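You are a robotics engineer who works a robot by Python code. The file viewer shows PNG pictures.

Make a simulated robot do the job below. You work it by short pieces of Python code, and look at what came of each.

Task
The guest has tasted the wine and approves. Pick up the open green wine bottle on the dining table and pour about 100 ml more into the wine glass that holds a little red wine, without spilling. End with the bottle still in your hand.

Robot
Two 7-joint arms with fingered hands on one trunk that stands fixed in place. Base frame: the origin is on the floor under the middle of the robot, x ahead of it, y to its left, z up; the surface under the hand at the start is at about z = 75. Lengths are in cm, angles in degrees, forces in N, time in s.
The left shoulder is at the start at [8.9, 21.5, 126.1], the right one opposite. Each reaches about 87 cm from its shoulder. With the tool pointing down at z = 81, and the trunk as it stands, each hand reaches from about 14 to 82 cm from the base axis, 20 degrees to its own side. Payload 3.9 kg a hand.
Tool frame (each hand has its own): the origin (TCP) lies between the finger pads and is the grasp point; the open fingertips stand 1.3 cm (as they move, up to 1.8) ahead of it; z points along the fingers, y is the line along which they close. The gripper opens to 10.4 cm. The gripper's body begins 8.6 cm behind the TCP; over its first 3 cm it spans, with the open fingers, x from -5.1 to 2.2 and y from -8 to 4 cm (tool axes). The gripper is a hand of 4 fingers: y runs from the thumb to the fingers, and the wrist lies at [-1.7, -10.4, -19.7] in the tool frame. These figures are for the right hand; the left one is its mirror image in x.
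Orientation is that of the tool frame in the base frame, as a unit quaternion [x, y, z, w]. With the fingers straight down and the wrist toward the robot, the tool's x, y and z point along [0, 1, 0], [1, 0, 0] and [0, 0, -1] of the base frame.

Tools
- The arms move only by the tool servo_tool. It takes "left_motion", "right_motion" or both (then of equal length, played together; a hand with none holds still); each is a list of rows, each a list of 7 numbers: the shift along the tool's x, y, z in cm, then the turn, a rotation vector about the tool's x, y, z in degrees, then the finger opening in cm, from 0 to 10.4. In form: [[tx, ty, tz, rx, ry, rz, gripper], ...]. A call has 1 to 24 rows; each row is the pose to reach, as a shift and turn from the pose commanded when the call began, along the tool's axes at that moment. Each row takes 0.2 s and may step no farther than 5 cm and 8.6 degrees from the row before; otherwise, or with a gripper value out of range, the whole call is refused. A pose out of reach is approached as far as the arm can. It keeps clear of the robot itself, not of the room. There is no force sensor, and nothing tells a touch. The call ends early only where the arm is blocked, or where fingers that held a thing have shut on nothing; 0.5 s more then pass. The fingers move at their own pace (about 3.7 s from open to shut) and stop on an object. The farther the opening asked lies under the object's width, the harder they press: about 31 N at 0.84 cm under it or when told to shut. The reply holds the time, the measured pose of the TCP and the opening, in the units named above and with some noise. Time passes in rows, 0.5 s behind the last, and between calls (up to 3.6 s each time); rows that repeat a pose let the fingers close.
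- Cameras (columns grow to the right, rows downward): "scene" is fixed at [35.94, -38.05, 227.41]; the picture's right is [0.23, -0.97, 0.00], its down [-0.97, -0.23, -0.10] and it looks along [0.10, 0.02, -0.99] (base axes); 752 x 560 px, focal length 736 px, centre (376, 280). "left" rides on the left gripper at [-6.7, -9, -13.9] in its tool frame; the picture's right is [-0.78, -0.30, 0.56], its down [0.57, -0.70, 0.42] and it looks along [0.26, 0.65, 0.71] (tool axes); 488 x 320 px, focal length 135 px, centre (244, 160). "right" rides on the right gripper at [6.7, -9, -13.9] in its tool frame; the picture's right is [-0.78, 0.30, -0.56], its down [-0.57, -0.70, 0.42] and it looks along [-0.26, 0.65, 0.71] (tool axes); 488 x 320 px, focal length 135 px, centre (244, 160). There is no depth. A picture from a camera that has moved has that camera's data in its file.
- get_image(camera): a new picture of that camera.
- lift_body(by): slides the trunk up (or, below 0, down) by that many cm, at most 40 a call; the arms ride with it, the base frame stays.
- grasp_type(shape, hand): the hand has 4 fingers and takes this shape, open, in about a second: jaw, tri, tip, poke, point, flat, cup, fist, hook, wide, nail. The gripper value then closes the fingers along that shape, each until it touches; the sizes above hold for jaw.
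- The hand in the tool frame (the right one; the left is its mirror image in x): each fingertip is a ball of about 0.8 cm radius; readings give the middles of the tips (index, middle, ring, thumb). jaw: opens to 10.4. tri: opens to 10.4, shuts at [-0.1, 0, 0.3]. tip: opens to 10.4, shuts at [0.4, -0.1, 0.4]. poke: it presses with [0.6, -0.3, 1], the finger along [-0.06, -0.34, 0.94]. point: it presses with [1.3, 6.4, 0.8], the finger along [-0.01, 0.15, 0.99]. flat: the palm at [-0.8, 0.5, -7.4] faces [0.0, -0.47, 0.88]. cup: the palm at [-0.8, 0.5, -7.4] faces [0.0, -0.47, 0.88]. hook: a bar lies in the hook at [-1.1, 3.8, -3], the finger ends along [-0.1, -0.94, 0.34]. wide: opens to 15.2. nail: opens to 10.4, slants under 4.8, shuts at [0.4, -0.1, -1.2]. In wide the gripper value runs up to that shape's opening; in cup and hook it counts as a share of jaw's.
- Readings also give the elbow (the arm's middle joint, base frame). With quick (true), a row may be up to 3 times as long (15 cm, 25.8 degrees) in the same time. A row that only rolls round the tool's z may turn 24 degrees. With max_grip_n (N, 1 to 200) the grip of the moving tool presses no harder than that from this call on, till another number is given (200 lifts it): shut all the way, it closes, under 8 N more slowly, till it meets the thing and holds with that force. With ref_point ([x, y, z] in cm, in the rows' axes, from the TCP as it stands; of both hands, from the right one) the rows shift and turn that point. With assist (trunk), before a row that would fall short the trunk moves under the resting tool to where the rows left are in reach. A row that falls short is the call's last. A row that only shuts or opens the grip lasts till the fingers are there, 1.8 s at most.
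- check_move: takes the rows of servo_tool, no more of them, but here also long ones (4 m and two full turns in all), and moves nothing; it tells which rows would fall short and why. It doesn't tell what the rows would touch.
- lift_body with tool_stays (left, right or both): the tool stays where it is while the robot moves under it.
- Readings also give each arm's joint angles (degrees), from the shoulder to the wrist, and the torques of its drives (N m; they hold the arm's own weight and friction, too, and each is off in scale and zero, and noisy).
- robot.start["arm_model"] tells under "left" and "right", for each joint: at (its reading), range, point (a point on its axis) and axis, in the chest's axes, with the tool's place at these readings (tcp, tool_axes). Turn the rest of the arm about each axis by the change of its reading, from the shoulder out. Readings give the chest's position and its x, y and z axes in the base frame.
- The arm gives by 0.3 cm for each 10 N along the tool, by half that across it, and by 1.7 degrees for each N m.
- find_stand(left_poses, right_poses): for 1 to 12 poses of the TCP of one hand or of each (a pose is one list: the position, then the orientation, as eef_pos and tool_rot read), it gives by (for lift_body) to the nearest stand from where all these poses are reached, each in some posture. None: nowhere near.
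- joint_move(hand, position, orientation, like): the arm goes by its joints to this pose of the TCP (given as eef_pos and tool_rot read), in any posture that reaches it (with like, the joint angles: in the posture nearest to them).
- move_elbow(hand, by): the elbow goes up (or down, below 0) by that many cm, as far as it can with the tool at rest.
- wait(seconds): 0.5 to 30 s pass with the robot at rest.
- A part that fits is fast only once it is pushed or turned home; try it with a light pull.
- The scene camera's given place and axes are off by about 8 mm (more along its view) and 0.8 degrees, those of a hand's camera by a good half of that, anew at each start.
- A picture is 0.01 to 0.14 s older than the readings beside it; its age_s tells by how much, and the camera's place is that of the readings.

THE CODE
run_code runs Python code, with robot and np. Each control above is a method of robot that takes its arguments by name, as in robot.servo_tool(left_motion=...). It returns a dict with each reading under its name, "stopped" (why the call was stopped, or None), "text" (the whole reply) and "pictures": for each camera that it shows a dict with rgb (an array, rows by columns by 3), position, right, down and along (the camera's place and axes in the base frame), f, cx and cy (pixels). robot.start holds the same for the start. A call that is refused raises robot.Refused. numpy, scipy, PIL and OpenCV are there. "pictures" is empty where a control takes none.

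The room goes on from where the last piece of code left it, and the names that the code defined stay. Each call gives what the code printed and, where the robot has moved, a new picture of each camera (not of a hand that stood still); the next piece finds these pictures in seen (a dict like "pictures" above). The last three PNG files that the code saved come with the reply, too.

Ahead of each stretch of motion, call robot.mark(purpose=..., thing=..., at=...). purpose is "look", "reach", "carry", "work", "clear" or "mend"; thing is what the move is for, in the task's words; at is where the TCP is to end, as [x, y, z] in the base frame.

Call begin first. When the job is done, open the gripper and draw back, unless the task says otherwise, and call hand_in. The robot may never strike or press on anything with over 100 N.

Request:
begin()

```text
The code runs in /workdir/runs/start0.
clock: 0.0
left_eef_pos: [59.94, -9.41, 120.55]
left_tool_rot: [0.707, 0.707, 0.0, 0.0]
left_grip_width: 10.38
left_shape: jaw
left_fingertips: [[-1.19, 5.84, 0.35], [1.12, 6.03, 0.4], [3.49, 6.06, -0.03], [0.04, -5.91, 0.06]]
left_joint angles: [109.1, 33.3, -76.0, 71.0, -101.7, 81.0, -117.7]
left_joint torques: [15.83, 6.56, 9.98, -3.11, 0.19, -0.37, -0.11]
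left_elbow: [35.66, 23.84, 137.45]
right_eef_pos: [39.64, -45.8, 117.4]
right_tool_rot: [0.707, 0.707, 0.0, 0.0]
right_grip_width: 10.37
right_shape: jaw
right_fingertips: [[1.11, 5.93, 0.28], [-1.19, 6.03, 0.39], [-3.4, 5.88, 0.0], [0.0, -6.04, 0.14]]
right_joint angles: [-4.6, 57.0, 47.4, 132.5, 73.2, -106.4, 15.6]
right_joint torques: [5.95, 11.12, 5.89, 2.28, -0.65, 0.59, -0.05]
right_elbow: [7.41, -47.64, 109.73]
trunk travel left (down, up): [-68.8, 25.2]
chest position: [0.04, -0.15, 123.45]
chest axes: [[1.0, 0.0, -0.0002], [0.0, 1.0, 0.0002], [0.0002, -0.0002, 1.0]]
at 0 s; pictures: scene, right, left
```

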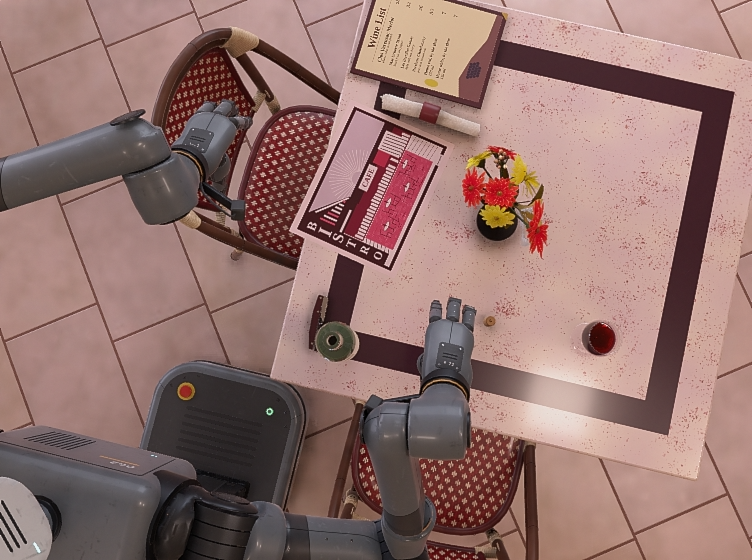

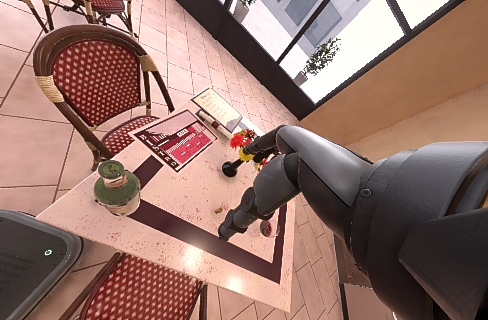

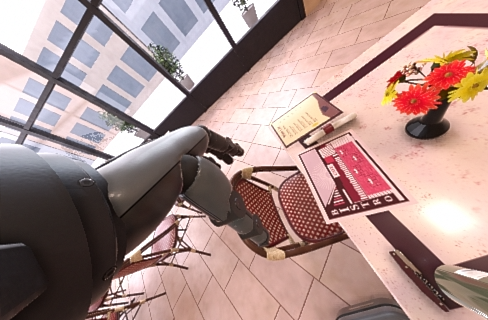

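```python
import numpy as np, json
from PIL import Image
s=robot.start
print(s.keys())
for k,p in s['pictures'].items():
    print(k,{a:(b if a!='rgb' else b.shape) for a,b in p.items()})
print(s['arm_model'])
def crop(p,box,sc,name):
    im=Image.fromarray(np.asarray(p['rgb']).astype(np.uint8)).crop(box)
    im=im.resize((im.width*sc,im.height*sc),Image.LANCZOS); im.save(name)
P0=s['pictures']
crop(P0['scene'],(290,280,390,380),9,'a.png')
crop(P0['scene'],(560,300,640,380),11,'b.png')
crop(P0['right'],(60,110,310,290),5,'c.png')
```

```text
dict_keys(['stopped', 'text', 'clock', 'left_eef_pos', 'left_tool_rot', 'left_grip_width', 'left_shape', 'left_fingertips', 'left_joint angles', 'left_joint torques', 'left_elbow', 'right_eef_pos', 'right_tool_rot', 'right_grip_width', 'right_shape', 'right_fingertips', 'right_joint angles', 'right_joint torques', 'right_elbow', 'trunk travel left (down, up)', 'chest position', 'chest axes', 'pictures', 'arm_model'])
scene {'position': array([ 35.94, -38.05, 227.41]), 'right': array([ 0.2336, -0.9723,  0.    ]), 'down': array([-0.967 , -0.2323, -0.1045]), 'along': array([ 0.1016,  0.0244, -0.9945]), 'f': 736.2, 'cx': 376.0, 'cy': 280.0, 'age_s': 0.064, 'rgb': (560, 752, 3)}
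right {'position': array([ 30.64, -39.27, 131.22]), 'right': array([ 0.2965, -0.7752,  0.5578]), 'down': array([-0.7009, -0.5735, -0.4242]), 'along': array([ 0.6487, -0.2652, -0.7133]), 'f': 134.9, 'cx': 244.0, 'cy': 160.0, 'age_s': 0.021, 'rgb': (320, 488, 3)}
left {'position': array([ 51.1 , -16.11, 134.33]), 'right': array([-0.2964, -0.7764, -0.5563]), 'down': array([-0.7011,  0.5724, -0.4253]), 'along': array([ 0.6486,  0.2639, -0.7139]), 'f': 134.9, 'cx': 244.0, 'cy': 160.0, 'age_s': 0.043, 'rgb': (320, 488, 3)}
{'left': {'at': [109.15, 33.27, -75.98, 70.98, -101.69, 80.96, -117.68], 'range': [[-66.0, 170.0], [-23.0, 147.0], [-147.0, 147.0], [2.0, 144.0], [-164.0, 164.0], [-115.0, 115.0], [-172.0, 172.0]], 'point': [[6.98, 15.38, 0.01], [8.92, 21.52, 2.61], [16.79, 23.01, 5.93], [35.69, 23.55, 13.77], [43.1, 15.45, 16.47], [49.42, -7.68, 16.69], [52.73, -7.68, 12.29]], 'axis': [[0.0, -0.9554, -0.2954], [-0.3281, -0.279, 0.9025], [-0.9076, -0.1716, -0.3831], [0.3818, 0.0418, -0.9233], [-0.4608, 0.8746, -0.1509], [0.7072, 0.4646, 0.5329], [-0.6019, 0.0002, 0.7986]], 'slides': [False, False, False, False, False, False, False], 'tcp': [59.87, -9.37, -2.97], 'tool_axes': [[0.0001, 1.0, -0.0003], [1.0, -0.0001, 0.0001], [0.0001, -0.0003, -1.0]]}, 'right': {'at': [-4.62, 56.98, 47.39, 132.47, 73.16, -106.44, 15.58], 'range': [[-66.0, 170.0], [-23.0, 147.0], [-147.0, 147.0], [2.0, 144.0], [-164.0, 164.0], [-115.0, 115.0], [-172.0, 172.0]], 'point': [[6.98, -15.33, 0.01], [6.81, -22.28, 0.02], [6.28, -29.55, -4.69], [7.15, -47.75, -13.99], [14.64, -47.62, -5.51], [29.11, -47.58, 13.61], [32.42, -47.58, 9.21]], 'axis': [[0.0, -0.9553, 0.2957], [-0.9968, 0.0238, 0.0768], [-0.0618, -0.8379, -0.5424], [-0.6988, -0.3517, 0.6229], [0.5674, 0.2578, 0.782], [0.2145, -0.9632, 0.1618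], [0.6019, -0.0001, -0.7986]], 'slides': [False, False, False, False, False, False, False], 'tcp': [39.55, -45.9, -6.05], 'tool_axes': [[-0.0001, 1.0, -0.0002], [1.0, 0.0001, 0.0001], [0.0001, -0.0002, -1.0]]}}
at 0 s; pictures: a.png, b.png, c.png
```

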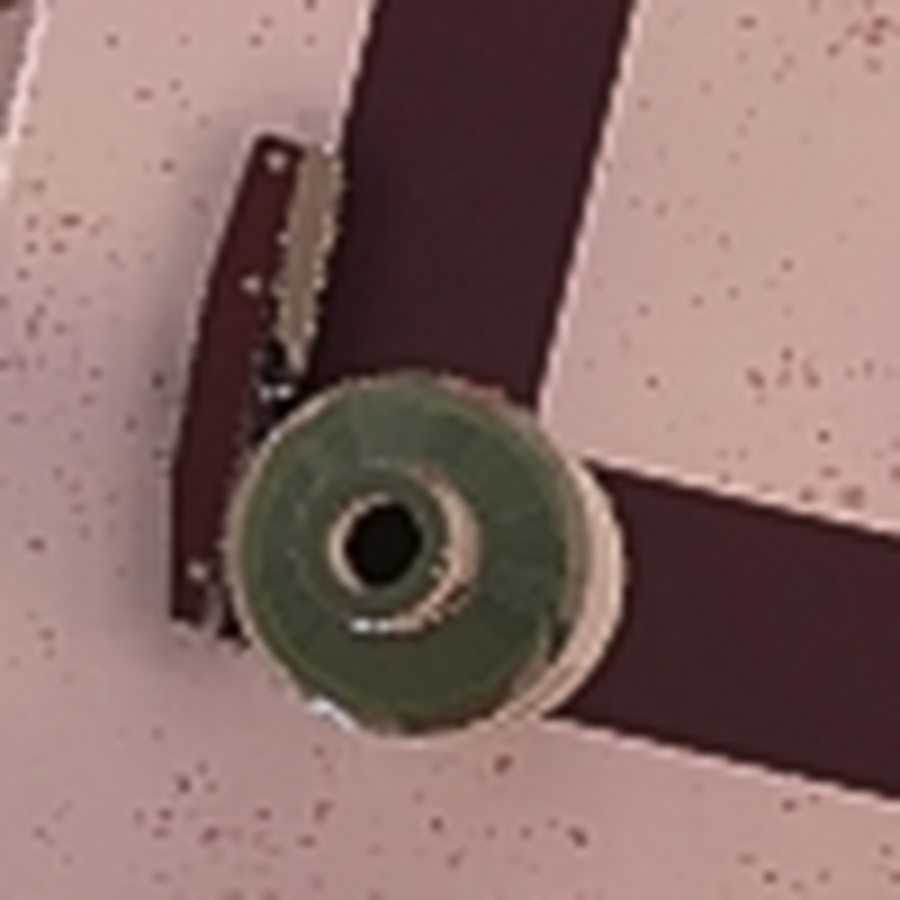

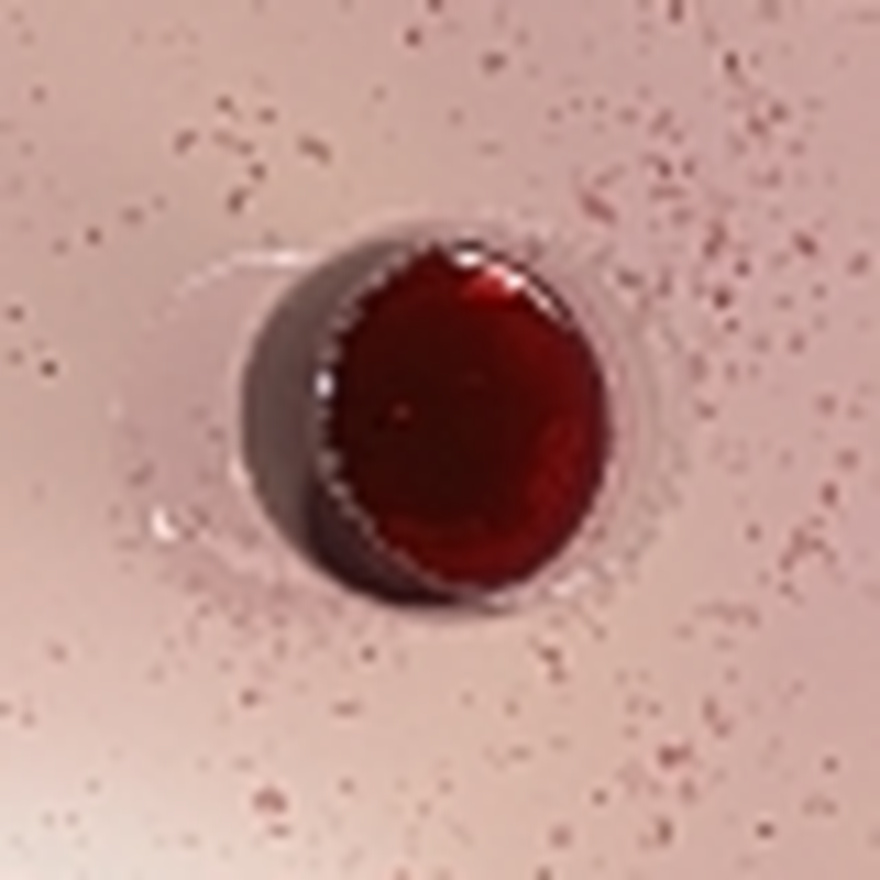

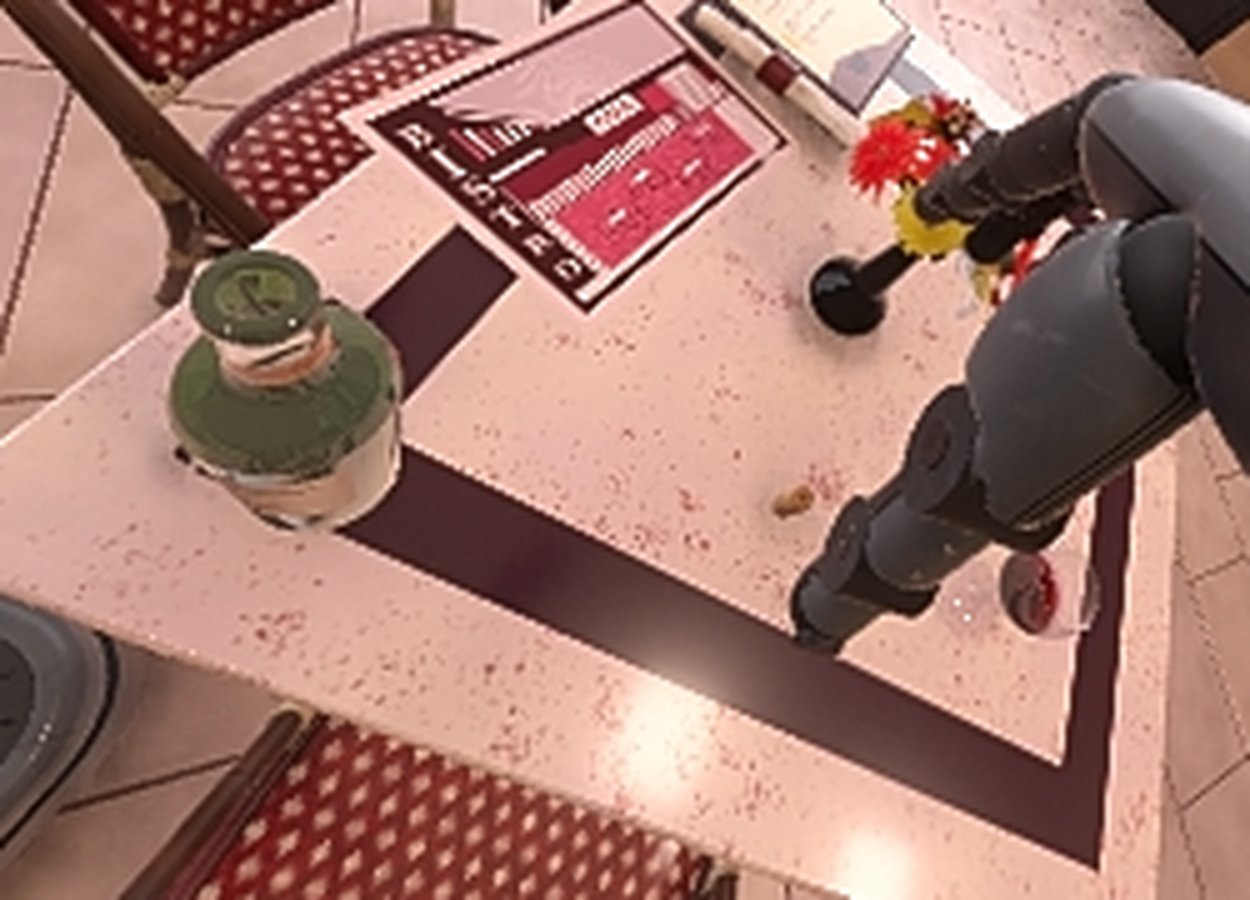

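```python
from scipy.spatial.transform import Rotation as Rot
import cv2
def ray(p,u,v):
    d=np.array(p['along'])+np.array(p['right'])*(u-p['cx'])/p['f']+np.array(p['down'])*(v-p['cy'])/p['f']
    return np.array(p['position'],float),d/np.linalg.norm(d)
def onz(p,u,v,z):
    o,d=ray(p,u,v); return o+d*(z-o[2])/d[2]
def proj(p,X):
    X=np.asarray(X,float)-np.array(p['position'])
    z=X@np.array(p['along'])
    return np.stack([p['cx']+p['f']*(X@np.array(p['right']))/z,p['cy']+p['f']*(X@np.array(p['down']))/z],-1)
def tri(obs):
    A=np.zeros((3,3));b=np.zeros(3)
    for p,u,v in obs:
        o,d=ray(p,u,v);M=np.eye(3)-np.outer(d,d);A+=M;b+=M@o
    X=np.linalg.solve(A,b)
    return X,[np.round(proj(p,X)-[u,v],1) for p,u,v in obs]
def avg(cam,n=6):
    L=[]
    for i in range(n):
        r=robot.get_image(camera=cam); p=r['pictures'][cam]; L.append(np.asarray(p['rgb'],float))
    p=dict(p); p['rgb']=np.mean(L,0); p['clock']=r.get('clock')
    return p
A0={c:avg(c,5) for c in ['scene','right','left']}
print([A0[c]['clock'] for c in A0])
for c in A0: print(c,A0[c]['position'],A0[c]['along'])
S=A0['scene'];R=A0['right'];L=A0['left']
print('table corners',onz(S,271,377,75),onz(S,697,479,75))
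print('corner1',tri([(S,271,377),(R,35,217)]))
print('corner2',tri([(S,697,479),(R,290,312)]))
print('band corner',tri([(S,668,434),(R,280,283.5)]))
print('mouth',tri([(S,332.5,340.3),(R,111,168.5)]))
print('wine',tri([(S,598.5,338.3),(R,266,228.5)]))
print('cork',tri([(S,490,321),(R,218.5,210)]))
crop(R,(235,205,295,255),18,'a.png')
crop(S,(560,305,640,375),13,'b.png')
crop(L,(368,220,488,320),9,'c.png')
```

```text
[None, None, None]
scene [ 35.94 -38.05 227.41] [ 0.1016  0.0244 -0.9945]
right [ 30.64 -39.27 131.22] [ 0.6487 -0.2652 -0.7133]
left [ 51.1  -16.11 134.33] [ 0.6486  0.2639 -0.7139]
table corners [ 27.00240106 -18.02638213  75.        ] [  27.30697214 -106.94760846   75.        ]
corner1 (array([ 27.32765589, -18.50087709,  78.61218889]), [array([ 0.1, -0.5]), array([-0.7,  0.5])])
corner2 (array([  27.74793435, -107.89426931,   72.8394266 ]), [array([ 0.4, -2.8]), array([0. , 1.9])])
band corner (array([  35.30682096, -100.13294705,   73.18789683]), [array([ 0. , -2.9]), array([0.1, 1.8])])
mouth (array([ 36.85165212, -30.3496997 , 106.07817171]), [array([-0.8,  0.6]), array([ 1.5, -0.3])])
wine (array([ 50.19338593, -79.47452921,  82.22407294]), [array([-0.8, -2.3]), array([0.3, 1.2])])
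cork (array([ 49.05696738, -58.55463493,  76.02828279]), [array([-2.1, -2.6]), array([0.7, 1.5])])
at 0 s; pictures: a.png, b.png, c.png
```

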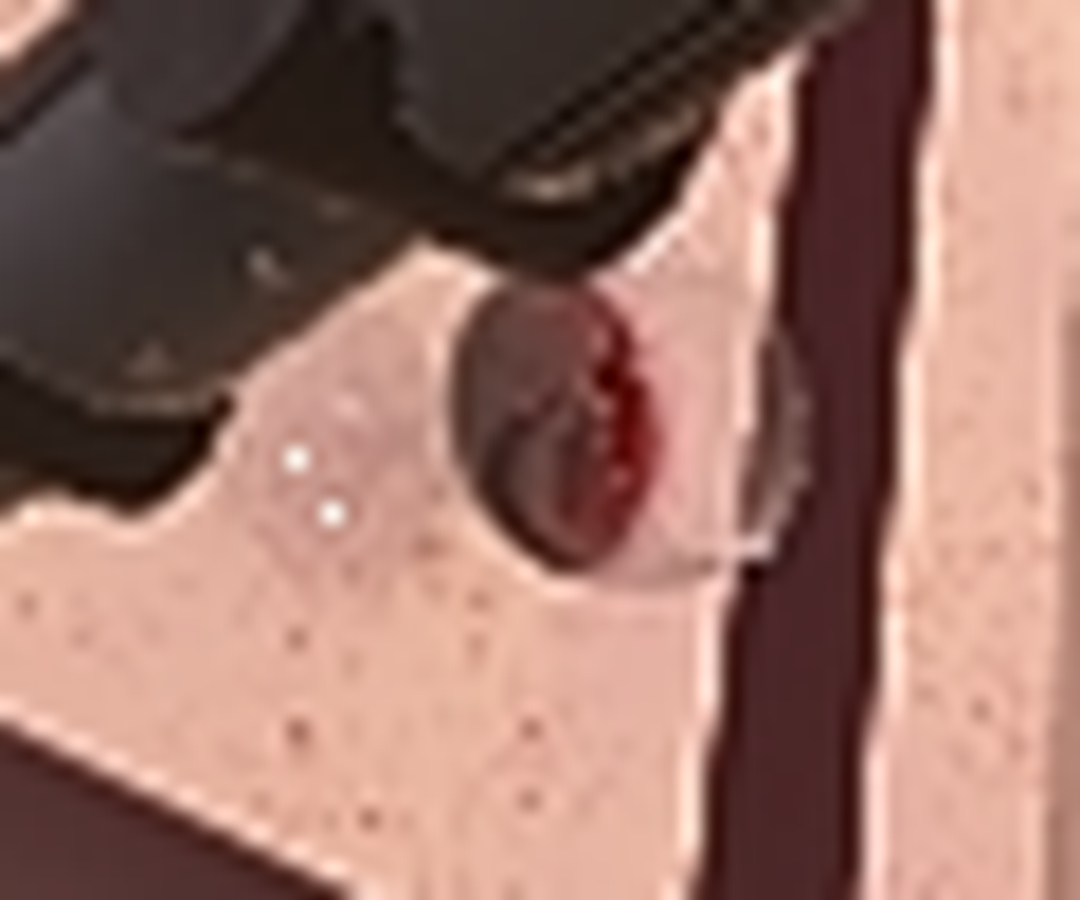

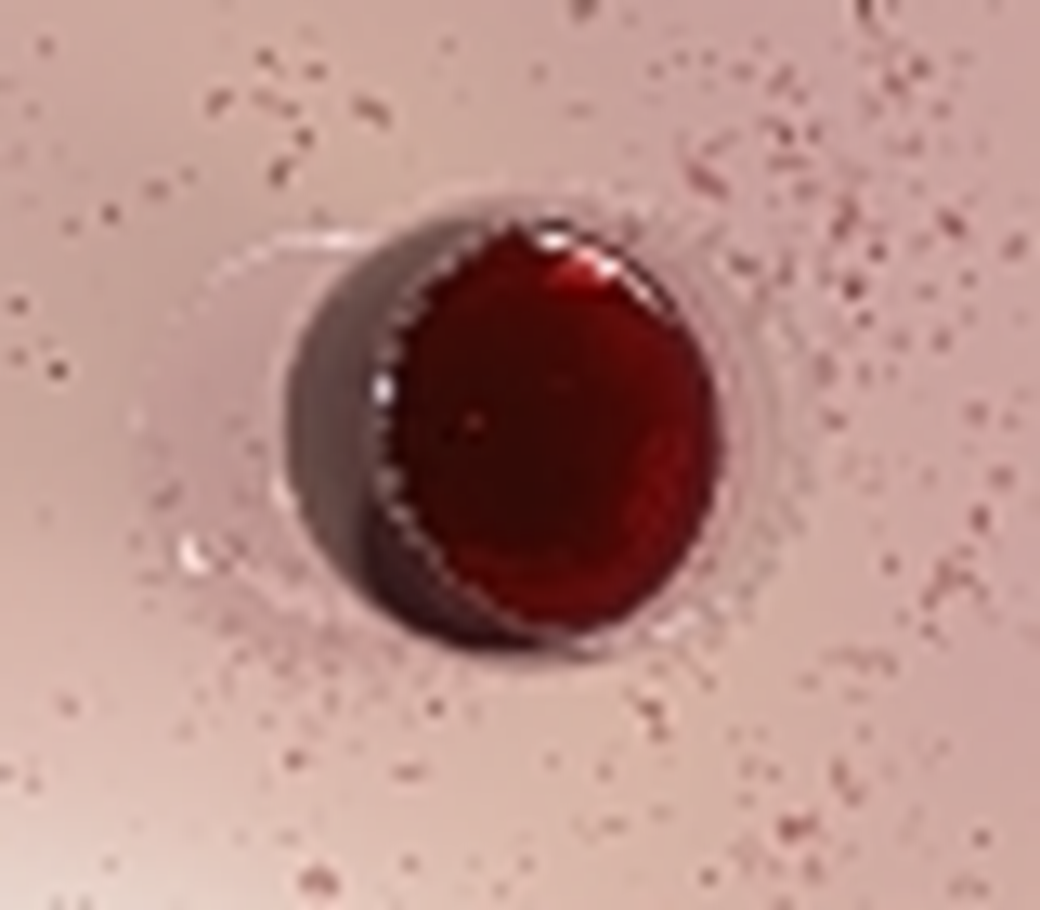

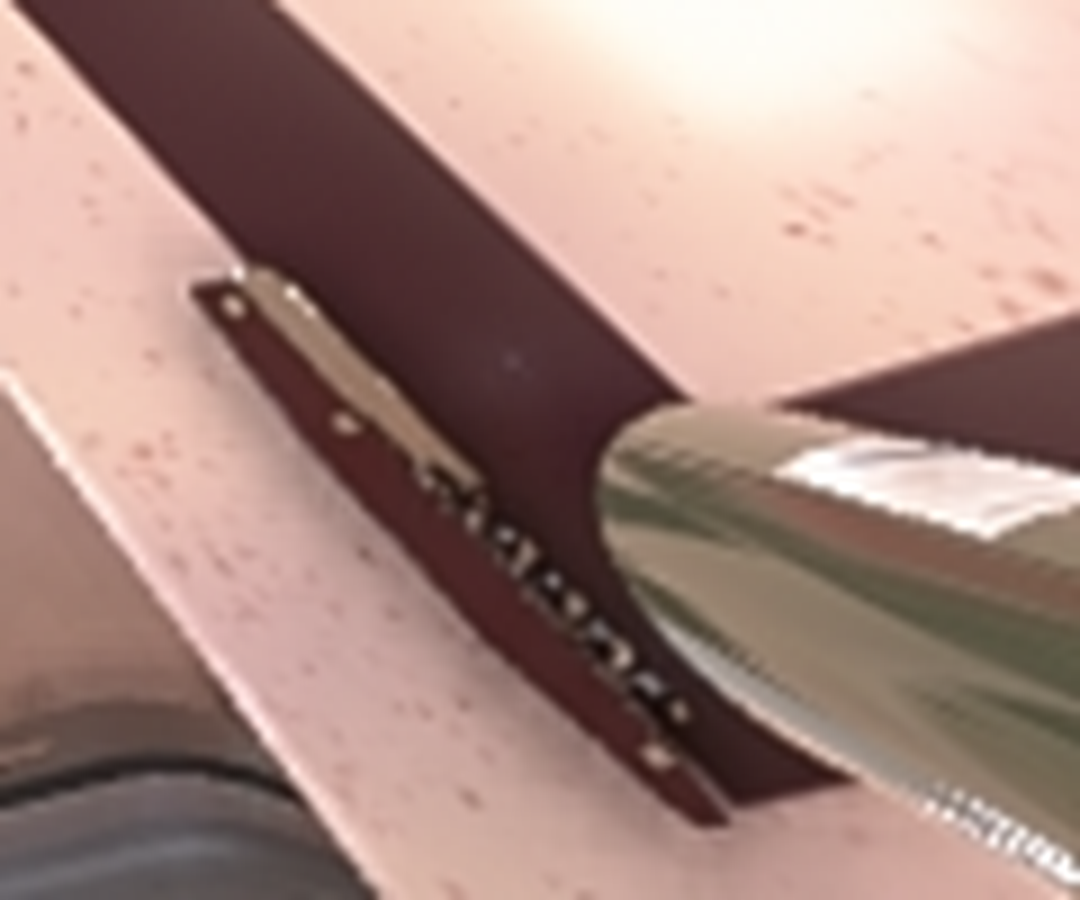

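```python
def rect(p,x0,x1,y0,y1,z,sc):
    xs=np.arange(x1,x0,-1/sc); ys=np.arange(y1,y0,-1/sc)
    G=np.stack(list(np.meshgrid(xs,ys,indexing='ij'))+[np.full((len(xs),len(ys)),z)],-1)
    uv=proj(p,G).astype(np.float32)-0.5
    return cv2.remap(np.asarray(p['rgb'],np.float32),uv[...,0],uv[...,1],cv2.INTER_CUBIC).clip(0,255)
for n,p in zip('abc',[S,R,L]):
    Image.fromarray(rect(p,20,120,-112,-12,75,10).astype(np.uint8)).save(n+'.png')
```

```text
at 0 s; pictures: a.png, b.png, c.png
```

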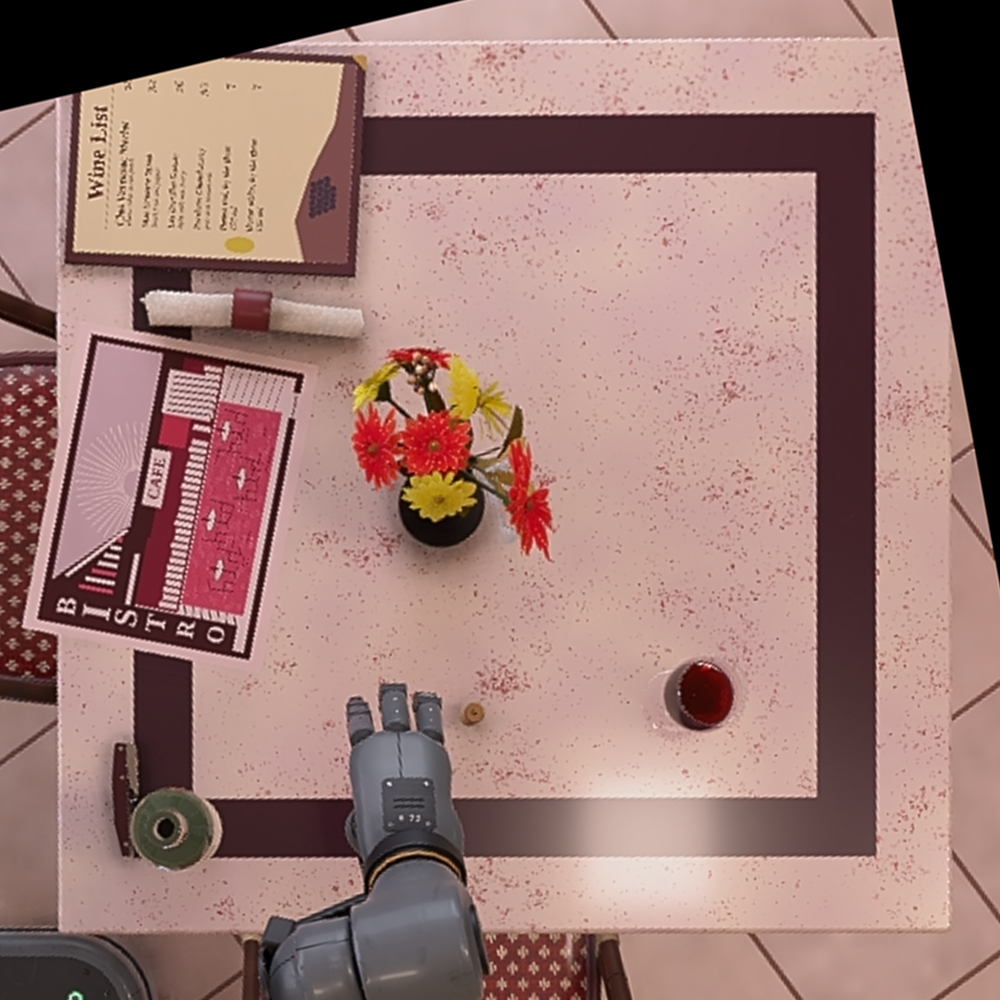

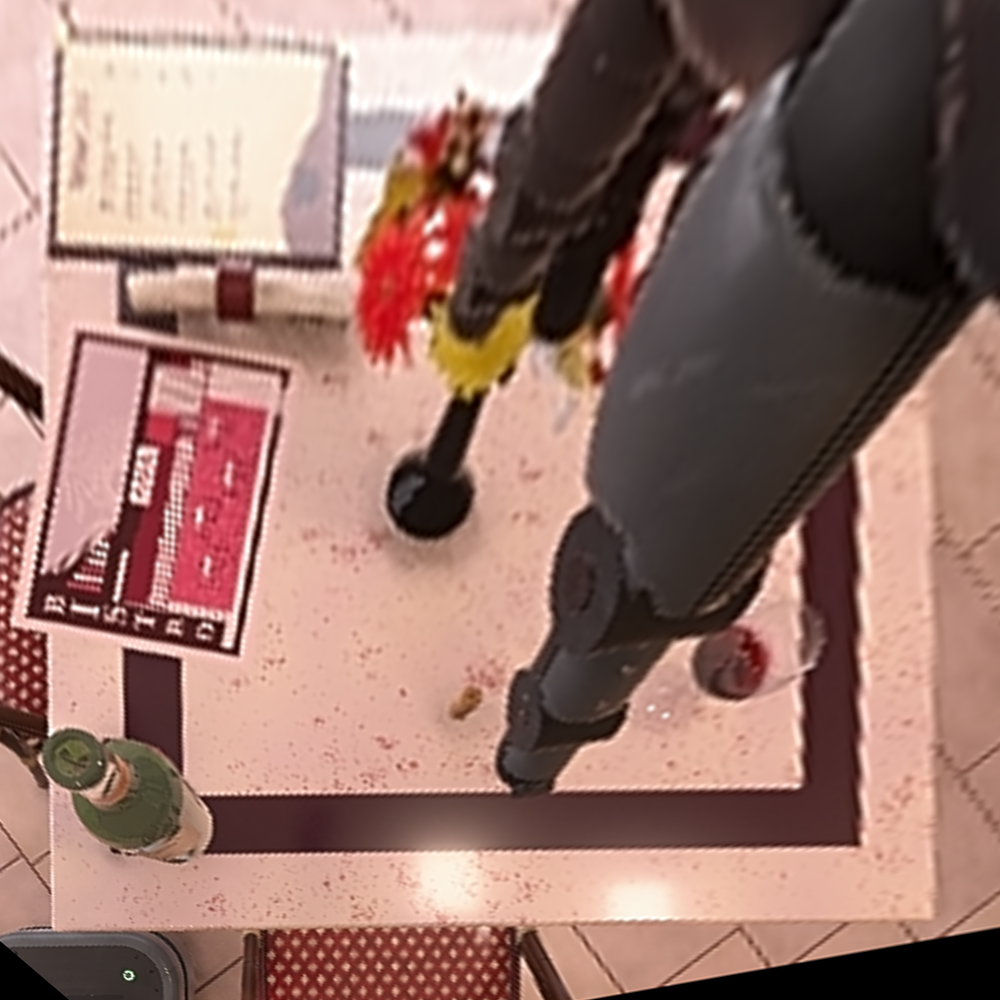

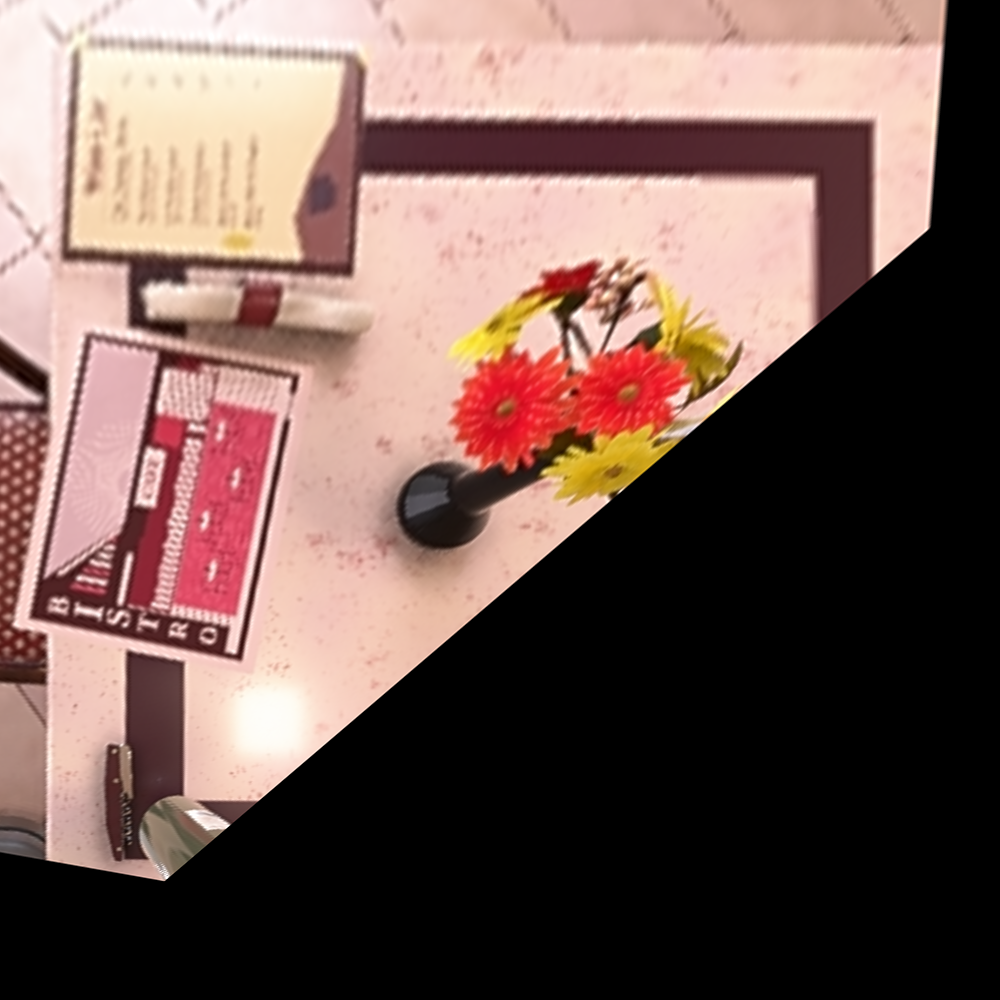

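```python
from scipy.optimize import least_squares
from scipy import ndimage as ndi
def gray(a): return a@np.array([.3,.5,.2],np.float32)
def matches(S,H,z=75,step=4,half=4,srch=2.2,sc=6,thr=0.85,blur=None):
    x0,x1,y0,y1=20,120,-114,-10
    a=gray(rect(S,x0,x1,y0,y1,z,sc)); b=gray(rect(H,x0,x1,y0,y1,z,sc))
    a=cv2.GaussianBlur(a,(0,0),1.8); b=cv2.GaussianBlur(b,(0,0),1.2)
    out=[];h=int(half*sc);s=int(srch*sc)
    for X in np.arange(32,112,step):
        for Y in np.arange(-102,-21,step):
            Pw=np.array([X,Y,z],float)
            if (Pw-H['position'])@H['along']<5: continue
            uv=proj(H,Pw)
            if not(12<uv[0]<476 and 12<uv[1]<308): continue
            i=int(round((x1-X)*sc));j=int(round((y1-Y)*sc))
            t=a[i-h:i+h+1,j-h:j+h+1]; w=b[i-h-s:i+h+s+1,j-h-s:j+h+s+1]
            if w.min()<1 or t.min()<1: continue
            gy,gx=np.gradient(t); ev=np.linalg.eigvalsh([[(gx*gx).sum(),(gx*gy).sum()],[(gx*gy).sum(),(gy*gy).sum()]])
            if ev[0]<0.25*ev[1]: continue
            m=cv2.matchTemplate(w,t,cv2.TM_CCOEFF_NORMED); k=np.unravel_index(m.argmax(),m.shape)
            if m.max()<thr or min(k)==0 or max(k)==2*s: continue
            f=lambda l,c,r:(l-r)/(2*(l-2*c+r))
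            di=k[0]-s+f(*m[k[0]-1:k[0]+2,k[1]]); dj=k[1]-s+f(*m[k[0],k[1]-1:k[1]+2])
            Q=Pw+[-di/sc,-dj/sc,0]
            out.append((Pw,Q,proj(S,Pw),proj(H,Q),m.max()))
    return out
def flat_ok(P):
    x,y=P[:2]
    if x>83 and y>-54: return False
    if np.hypot(x-72,y+56)<17: return False
    if x<50 and y>-39: return False
    if np.hypot(x-50,y+82)<10 or np.hypot(x-49,y+59)<6: return False
    return True
MR=[m for m in matches(S,R) if flat_ok(m[0])]; ML=[m for m in matches(S,L) if flat_ok(m[0])]
for M in (MR,ML):
    print(len(M))
    for m in M: print(m[0][:2],np.round(m[1]-m[0],2)[:2],round(float(m[4]),2))
crop(S,(130,10,370,290),4,'a.png'); crop(R,(20,10,200,190),6,'b.png'); crop(S,(300,380,600,560),4,'c.png')
```

```text
29
[ 32. -98.] [0.98 1.62] 0.99
[  36. -102.] [0.98 1.63] 0.98
[ 36. -98.] [0.96 1.6 ] 0.99
[ 40. -94.] [0.89 1.47] 0.99
[ 40. -90.] [0.84 1.38] 0.98
[ 40. -46.] [ 0.47 -0.86] 0.88
[ 44. -94.] [0.91 1.48] 0.99
[ 44. -90.] [0.81 1.35] 0.97
[ 48. -70.] [-1.84  0.25] 0.85
[ 48. -42.] [0.38 1.01] 0.91
[ 52. -42.] [0.36 1.14] 0.86
[ 52. -38.] [0.35 1.14] 0.98
[ 52. -34.] [0.33 1.11] 0.99
[ 52. -30.] [0.26 1.07] 0.99
[ 52. -26.] [0.26 1.07] 0.99
[ 56. -38.] [0.33 1.13] 0.97
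[ 56. -34.] [0.31 1.13] 0.98
[ 56. -26.] [0.27 1.13] 0.98
[ 56. -22.] [0.25 1.08] 0.98
[ 60. -34.] [0.29 1.14] 0.97
[ 60. -30.] [0.29 1.16] 0.97
[ 60. -26.] [0.25 1.16] 0.96
[ 60. -22.] [0.23 1.17] 0.96
[ 64. -22.] [0.3  1.18] 0.96
[ 72. -30.] [0.29 1.29] 0.96
[ 76. -34.] [0.39 1.33] 0.95
[ 76. -30.] [0.37 1.32] 0.97
[ 80. -38.] [0.39 1.31] 0.98
[ 80. -30.] [0.42 1.33] 0.97
29
[ 52. -38.] [-0.15  0.72] 0.94
[ 52. -34.] [-0.13  0.77] 0.98
[ 52. -30.] [-0.07  0.87] 0.99
[ 52. -26.] [-0.05  0.84] 1.0
[ 56. -38.] [-0.13  0.7 ] 0.98
[ 56. -34.] [-0.12  0.71] 0.98
[ 56. -26.] [-0.03  0.79] 0.99
[ 56. -22.] [0.02 0.77] 0.99
[ 60. -34.] [-0.1   0.68] 0.98
[ 60. -30.] [-0.06  0.74] 0.98
[ 60. -26.] [-0.02  0.73] 0.97
[ 60. -22.] [0.02 0.76] 0.98
[ 64. -22.] [0.1 0.7] 0.98
[ 72. -30.] [0.03 0.63] 0.98
[ 76. -34.] [0.03 0.59] 0.97
[ 76. -30.] [0.05 0.6 ] 0.97
[ 80. -38.] [-0.    0.47] 0.98
[ 80. -30.] [0.08 0.56] 0.97
[ 92. -54.] [-0.17  0.28] 0.96
[ 96. -86.] [-0.53  0.13] 0.95
[ 96. -82.] [-0.39  0.11] 0.91
[ 96. -62.] [-0.24  0.32] 0.91
[ 96. -58.] [-0.21  0.3 ] 0.96
[ 96. -54.] [-0.15  0.29] 0.97
[100. -94.] [-0.52  0.12] 1.0
[100. -90.] [-0.51  0.11] 0.99
[104. -94.] [-0.53  0.08] 1.0
[104. -90.] [-0.5   0.07] 1.0
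[108. -98.] [-0.75  0.18] 1.0
at 0 s; pictures: a.png, b.png, c.png
```

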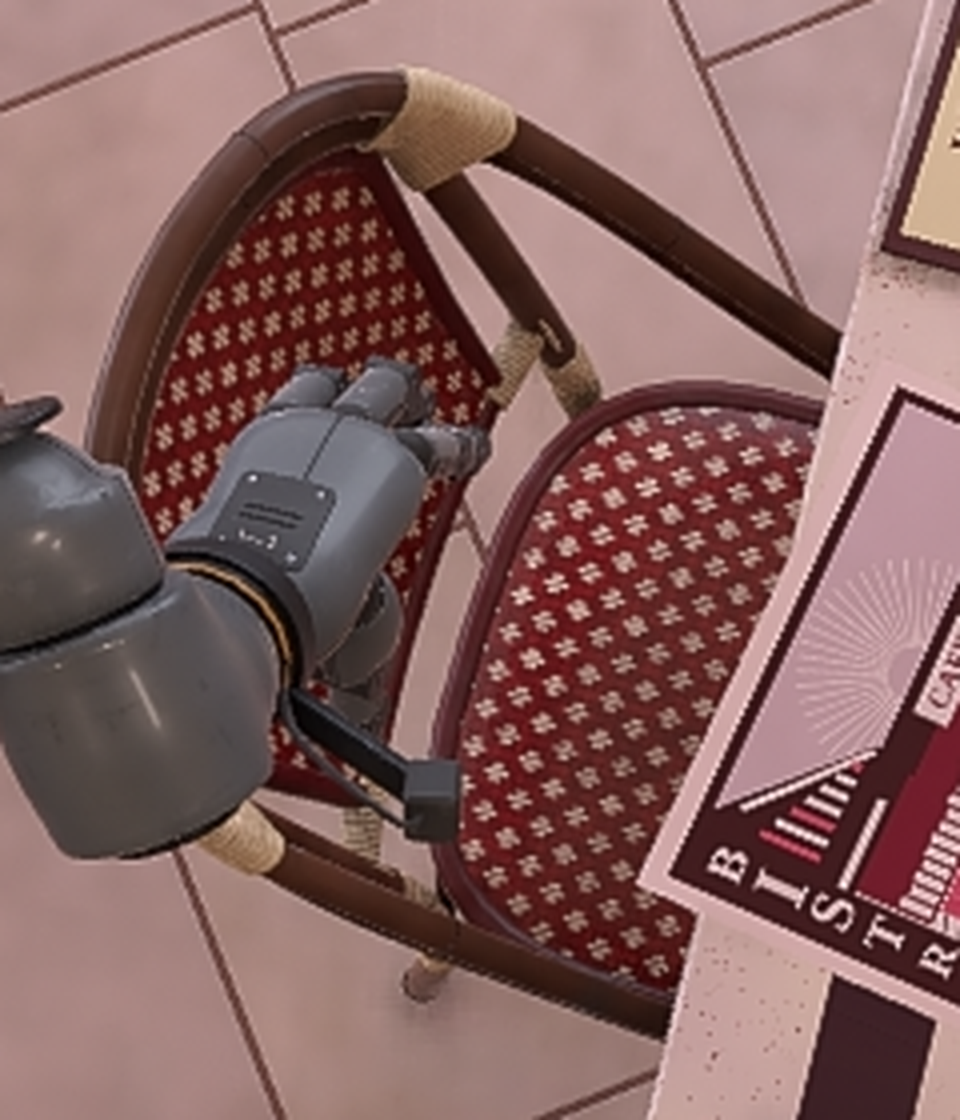

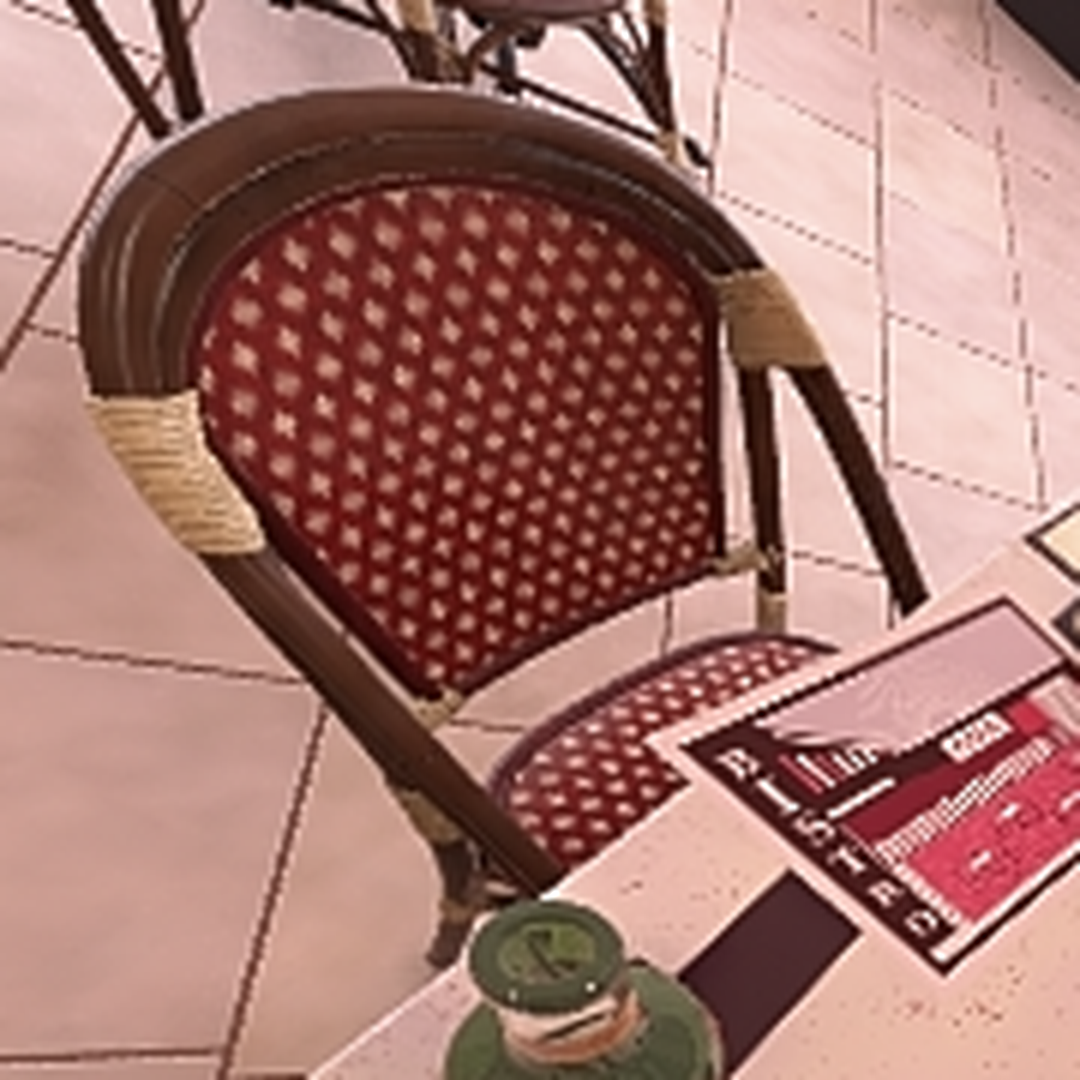

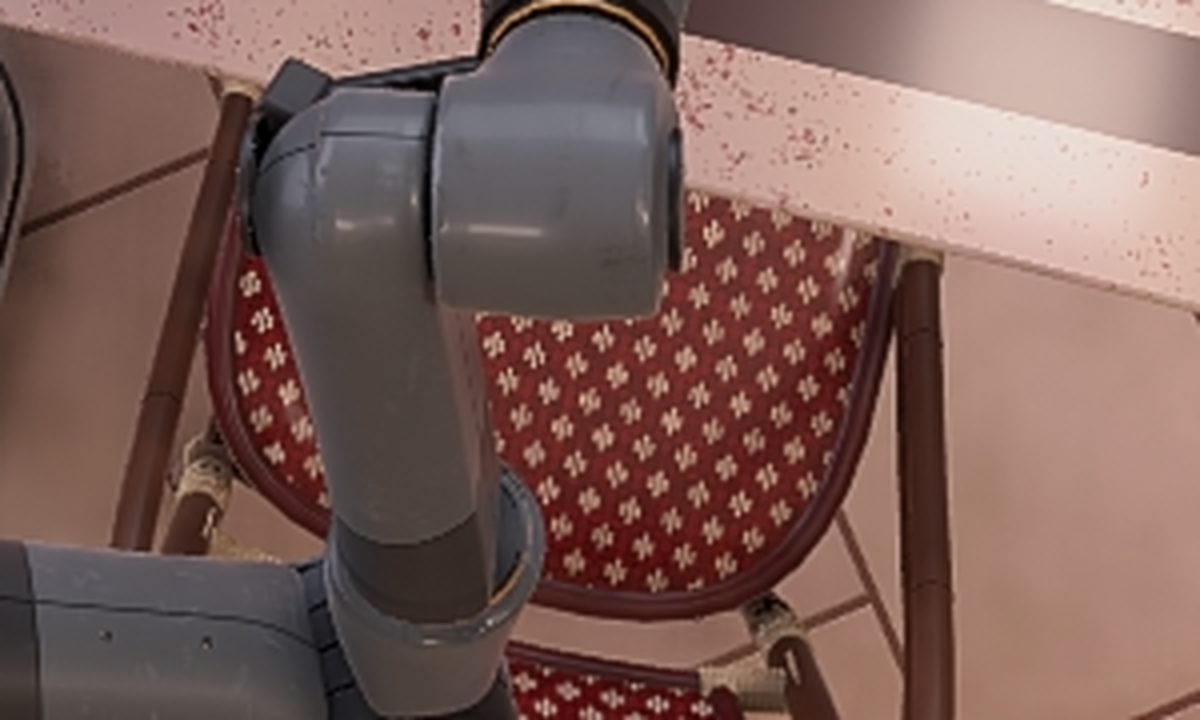

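```python
def corr(p,c):
    # c: 3 shift (cam axes) + 3 rotvec deg (cam axes)
    M=np.stack([p['right'],p['down'],p['along']],1)
    U,_,V=np.linalg.svd(M);M=U@V
    q=dict(p); q['position']=np.array(p['position'])+M@c[:3]
    M2=M@Rot.from_rotvec(np.radians(c[3:6])).as_matrix()
    q['right'],q['down'],q['along']=M2.T
    return q
views=[('right',R,[m for m in MR if m[4]>0.93]),('left',L,[m for m in ML if m[4]>0.93 and m[0][0]<106])]
extra=[]
def BA():
    def res(x):
        C={'scene':x[0:6],'right':x[6:12],'left':x[12:18]};z=x[18]
        s=corr(S,C['scene']);r=[]
        for n,p,M in views:
            q=corr(p,C[n])
            for m in M:
                r+=list((proj(q,onz(s,*m[2],z))-m[3])/0.25)
        for f in extra: r+=list(f(C,z))
        r+=list(x[0:3]/[.5,.5,.9])+list(x[3:6]/.5)+list(x[6:9]/.28)+list(x[9:12]/.28)+list(x[12:15]/.28)+list(x[15:18]/.28)+[(z-75)/0.6]
        return np.array(r)
    o=least_squares(res,np.r_[np.zeros(18),75.],loss='soft_l1',f_scale=2)
    sd=np.sqrt(np.diag(np.linalg.inv(o.jac.T@o.jac)))
    print(np.round(o.x,2),np.round(sd,2),np.sqrt(np.mean(o.fun**2)))
    return {'scene':o.x[0:6],'right':o.x[6:12],'left':o.x[12:18]},o.x[18]
np.set_printoptions(suppress=True,precision=2,linewidth=160)
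C,ZT=BA()
Sc,Rc,Lc=corr(S,C['scene']),corr(R,C['right']),corr(L,C['left'])
print('mouth',tri([(Sc,290+383/9,280+543/9),(Rc,20+547/6,10+953/6)]))
print('wine',tri([(Sc,598.8,338.5),(Rc,265.8,228.7)]))
print('foot',onz(Rc,235+345/18,205+450/18,ZT+.3),onz(Sc,560+345/13,305+450/13,ZT+.3))
print('chair wrap',tri([(Sc,130+400/4,10+90/4),(Rc,20+755/6,10+270/6)]))
print('chair seam',tri([(Sc,130+262/4,10+148/4),(Rc,20+625/6,10+160/6)]))
for a,b in [((378,446),(507,408)),((436,440),(627,391)),((438,497),(615,470))]:
    pa=proj(S,[120-a[1]/10,-12-a[0]/10,75]);pb=proj(L,[120-b[1]/10,-12-b[0]/10,75])
    print('flower',tri([(Sc,*pa),(Lc,*pb)]))
AM=s['arm_model']['right'] if isinstance(s,dict) and 'arm_model' in s else robot.start['arm_model']['right']
q0=np.array(AM['at']);QR=np.array(AM['range']);AP=np.array(AM['point']);AX=np.array(AM['axis']);AX/=np.linalg.norm(AX,axis=1)[:,None]
chest=np.array([0,0,123.45])
def fk(q,ch=None):
    ch=chest if ch is None else ch
    Rm=np.eye(3);t=np.zeros(3);pts=[];axs=[]
    for i in range(7):
        pts.append(Rm@AP[i]+t+ch);axs.append(Rm@AX[i])
        Ri=cv2.Rodrigues(AX[i]*np.radians(q[i]-q0[i]))[0]
        t=t+Rm@(AP[i]-Ri@AP[i]);Rm=Rm@Ri
    return Rm@np.array(AM['tcp'])+t+ch,Rm@np.array(AM['tool_axes']).T,np.array(pts),np.array(axs)
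def ik(p,Rt,q,ch=None,it=60,wl=0.0):
    q=np.array(q,float)
    for k in range(it):
        x,Rm,pts,axs=fk(q,ch)
        e=np.r_[p-x,20*Rot.from_matrix(Rt@Rm.T).as_rotvec()]
        J=np.r_[np.cross(axs,x-pts).T,20*axs.T]
        Jp=J.T@np.linalg.inv(J@J.T+1.0*np.eye(6))
        u=(q-QR.mean(1))/(QR[:,1]-QR[:,0])*2
        dq=Jp@e-(np.eye(7)-np.linalg.pinv(J)@J)@(u**3)*wl
        dq=np.degrees(dq);dq*=min(1,10/max(1e-9,abs(dq).max()))
        q=np.clip(q+dq,QR[:,0]+2,QR[:,1]-2)
        if abs(dq).max()<0.02:break
    return q,np.linalg.norm(e),pts
def Rside(psi,pitch=0):
    z=np.array([np.cos(np.radians(psi)),np.sin(np.radians(psi)),0]);x=np.array([0,0,1.]);y=np.cross(z,x)
    return np.stack([x,y,z],1)@Rot.from_rotvec([0,-np.radians(pitch),0]).as_matrix()
B=np.array([37,-29.8])
for pitch in (0,15):
  for psi in (0,20,40,60,80,100,120):
    Rt=Rside(psi,pitch);p=np.r_[B,88.5]+Rt[:,2]*2.3
    q,e,pts=ik(p,Rt,q0,wl=0.3,it=200)
    print(pitch,psi,q.round(0),round(e,2),'elbow',pts[3],'wrist',pts[5])
```

```text
[ 0.07  0.09 -0.01  0.15 -0.33  0.03  0.08 -0.12 -0.26 -0.54  0.15  0.22  0.16  0.04  0.24 -0.3  -0.28 -0.35 74.96] [0.45 0.45 0.66 0.2  0.2  0.22 0.24 0.23 0.23 0.2  0.2  0.17 0.24 0.23 0.23 0.17 0.19 0.18 0.42] 0.4201574305145421
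mouth (array([ 37.07, -29.66, 104.37]), [array([-0.1,  0.1]), array([ 0.1, -0. ])])
wine (array([ 49.65, -78.69,  83.19]), [array([0.2, 0.6]), array([-0.1, -0.3])])
foot [ 49.34 -78.68  75.26] [ 49.72 -78.45  75.26]
chair wrap (array([94.68,  8.55, 79.64]), [array([-0.8,  0.3]), array([0.5, 0.2])])
chair seam (array([87.77, 12.59, 85.63]), [array([-0.6,  0.3]), array([0.4, 0.2])])
flower (array([ 70.63, -47.61,  93.68]), [array([0. , 0.2]), array([-0.2, -0. ])])
flower (array([ 70.16, -52.34,  97.17]), [array([0. , 0.6]), array([-0.7, -0.1])])
flower (array([ 65.56, -52.6 ,  96.17]), [array([-0. ,  0.3]), array([-0.4, -0.1])])
0 0 [-38.  26. -27. 125.  91.  63.  11.] 0.0 elbow [ -9.76 -32.28 101.45] wrist [ 19.64 -19.36  86.82]
0 20 [-50. -19.  11. 124. 127. -22. -39.] 0.0 elbow [-10.7  -11.2  102.54] wrist [ 17.12 -25.93  86.81]
0 40 [-46.  -5.  15. 123. 116. -32. -17.] 0.0 elbow [-11.85 -18.52 101.01] wrist [ 16.99 -32.96  86.81]
0 60 [-38.   2.  22. 117. 112. -52.  -7.] 0.0 elbow [ -9.36 -23.09  99.04] wrist [ 19.28 -39.62  86.82]
0 80 [-28.  11.  25. 107. 113. -71.  -3.] 0.0 elbow [ -5.34 -28.28  97.63] wrist [ 23.71 -45.08  86.82]
0 100 [-19.  23.  22.  95. 118. -86.  -4.] 0.0 elbow [ -0.4  -34.26  97.96] wrist [ 29.73 -48.71  86.82]
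0 120 [ -8.  35.  11.  82. 125. -99.  -8.] 0.0 elbow [  5.8  -39.33  99.96] wrist [ 36.64 -50.05  86.82]
15 0 [-40.  29. -22. 134. 111.  62. -11.] 0.0 elbow [-10.42 -33.64 102.6 ] wrist [ 19.8  -19.36  91.37]
15 20 [-53. -17. -10. 125.   0.   2.  68.] 0.0 elbow [-11.76 -11.02 103.47] wrist [ 17.26 -25.87  91.37]
15 40 [-50.  17.  -9. 126.  18.   4.  74.] 0.0 elbow [-14.96 -27.62 104.18] wrist [ 17.11 -32.86  91.37]
15 60 [-43.  11.  15. 126.  96. -41.   2.] 0.0 elbow [-11.94 -26.48 101.2 ] wrist [ 19.36 -39.48  91.37]
15 80 [-33.  16.  22. 116. 102. -64.  -2.] 0.0 elbow [ -7.36 -30.2   99.16] wrist [ 23.73 -44.93  91.37]
15 100 [-23.  27.  20. 105. 111. -79.  -6.] 0.0 elbow [ -2.24 -36.    99.44] wrist [ 29.71 -48.56  91.37]
15 120 [-12.  40.  10.  92. 119. -91. -13.] 0.0 elbow [  4.   -41.26 101.64] wrist [ 36.56 -49.92  91.37]
at 0 s; pictures: none, as the robot has not moved
```

```python
from PIL import ImageDraw
def circ(c,z,r,n=72):
    t=np.linspace(0,2*np.pi,n+1);return np.stack([c[0]+r*np.cos(t),c[1]+r*np.sin(t),np.full(n+1,z)],1)
def overlay(p,box,sc,curves,name,gain=None):
    a=np.asarray(p['rgb'],np.float32)[box[1]:box[3],box[0]:box[2]]
    a=cv2.resize(a,None,fx=sc,fy=sc,interpolation=cv2.INTER_CUBIC)
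    if gain: a=(a-gain[0])*gain[1]+128
    im=Image.fromarray(a.clip(0,255).astype(np.uint8));d=ImageDraw.Draw(im)
    cols=['cyan','yellow','lime','blue','white','magenta','orange']
    for i,cv in enumerate(curves):
        uv=(proj(p,cv)-box[:2])*sc; d.line([tuple(x) for x in uv],fill=cols[i%7],width=1)
    if name: im.save(name)
    return im
S=avg('scene',20);R=avg('right',20);Sc,Rc=corr(S,C['scene']),corr(R,C['right'])
G=np.array([49.55,-78.5])
cs=[circ(G,75.2,3.3),circ(G,84.2,3.1),circ(G,88.3,3.05)]
overlay(Sc,(562,308,632,368),15,cs,'a.png',gain=(150,1.5));overlay(Rc,(240,210,288,248),22,cs,'b.png',gain=(150,1.3))
B=np.array([37.07,-29.66])
cb=[circ(B,75.5,3.7),circ(B,94,3.7),circ(B,104.5,1.5),circ(B,104.5,0.9),circ(B,99,1.5)]
i1=overlay(Rc,(85,150,150,220),10,cb,None);i2=overlay(Sc,(308,315,366,368),12,cb,None);i3=overlay(Lc,(418,250,488,320),8,cb[:1],None)
im=Image.new('RGB',(1350,1260));im.paste(i1,(0,0));im.paste(i2,(650,0));im.paste(i3,(0,700));im.save('c.png')
```

```text
at 0 s; pictures: a.png, b.png, c.png
```

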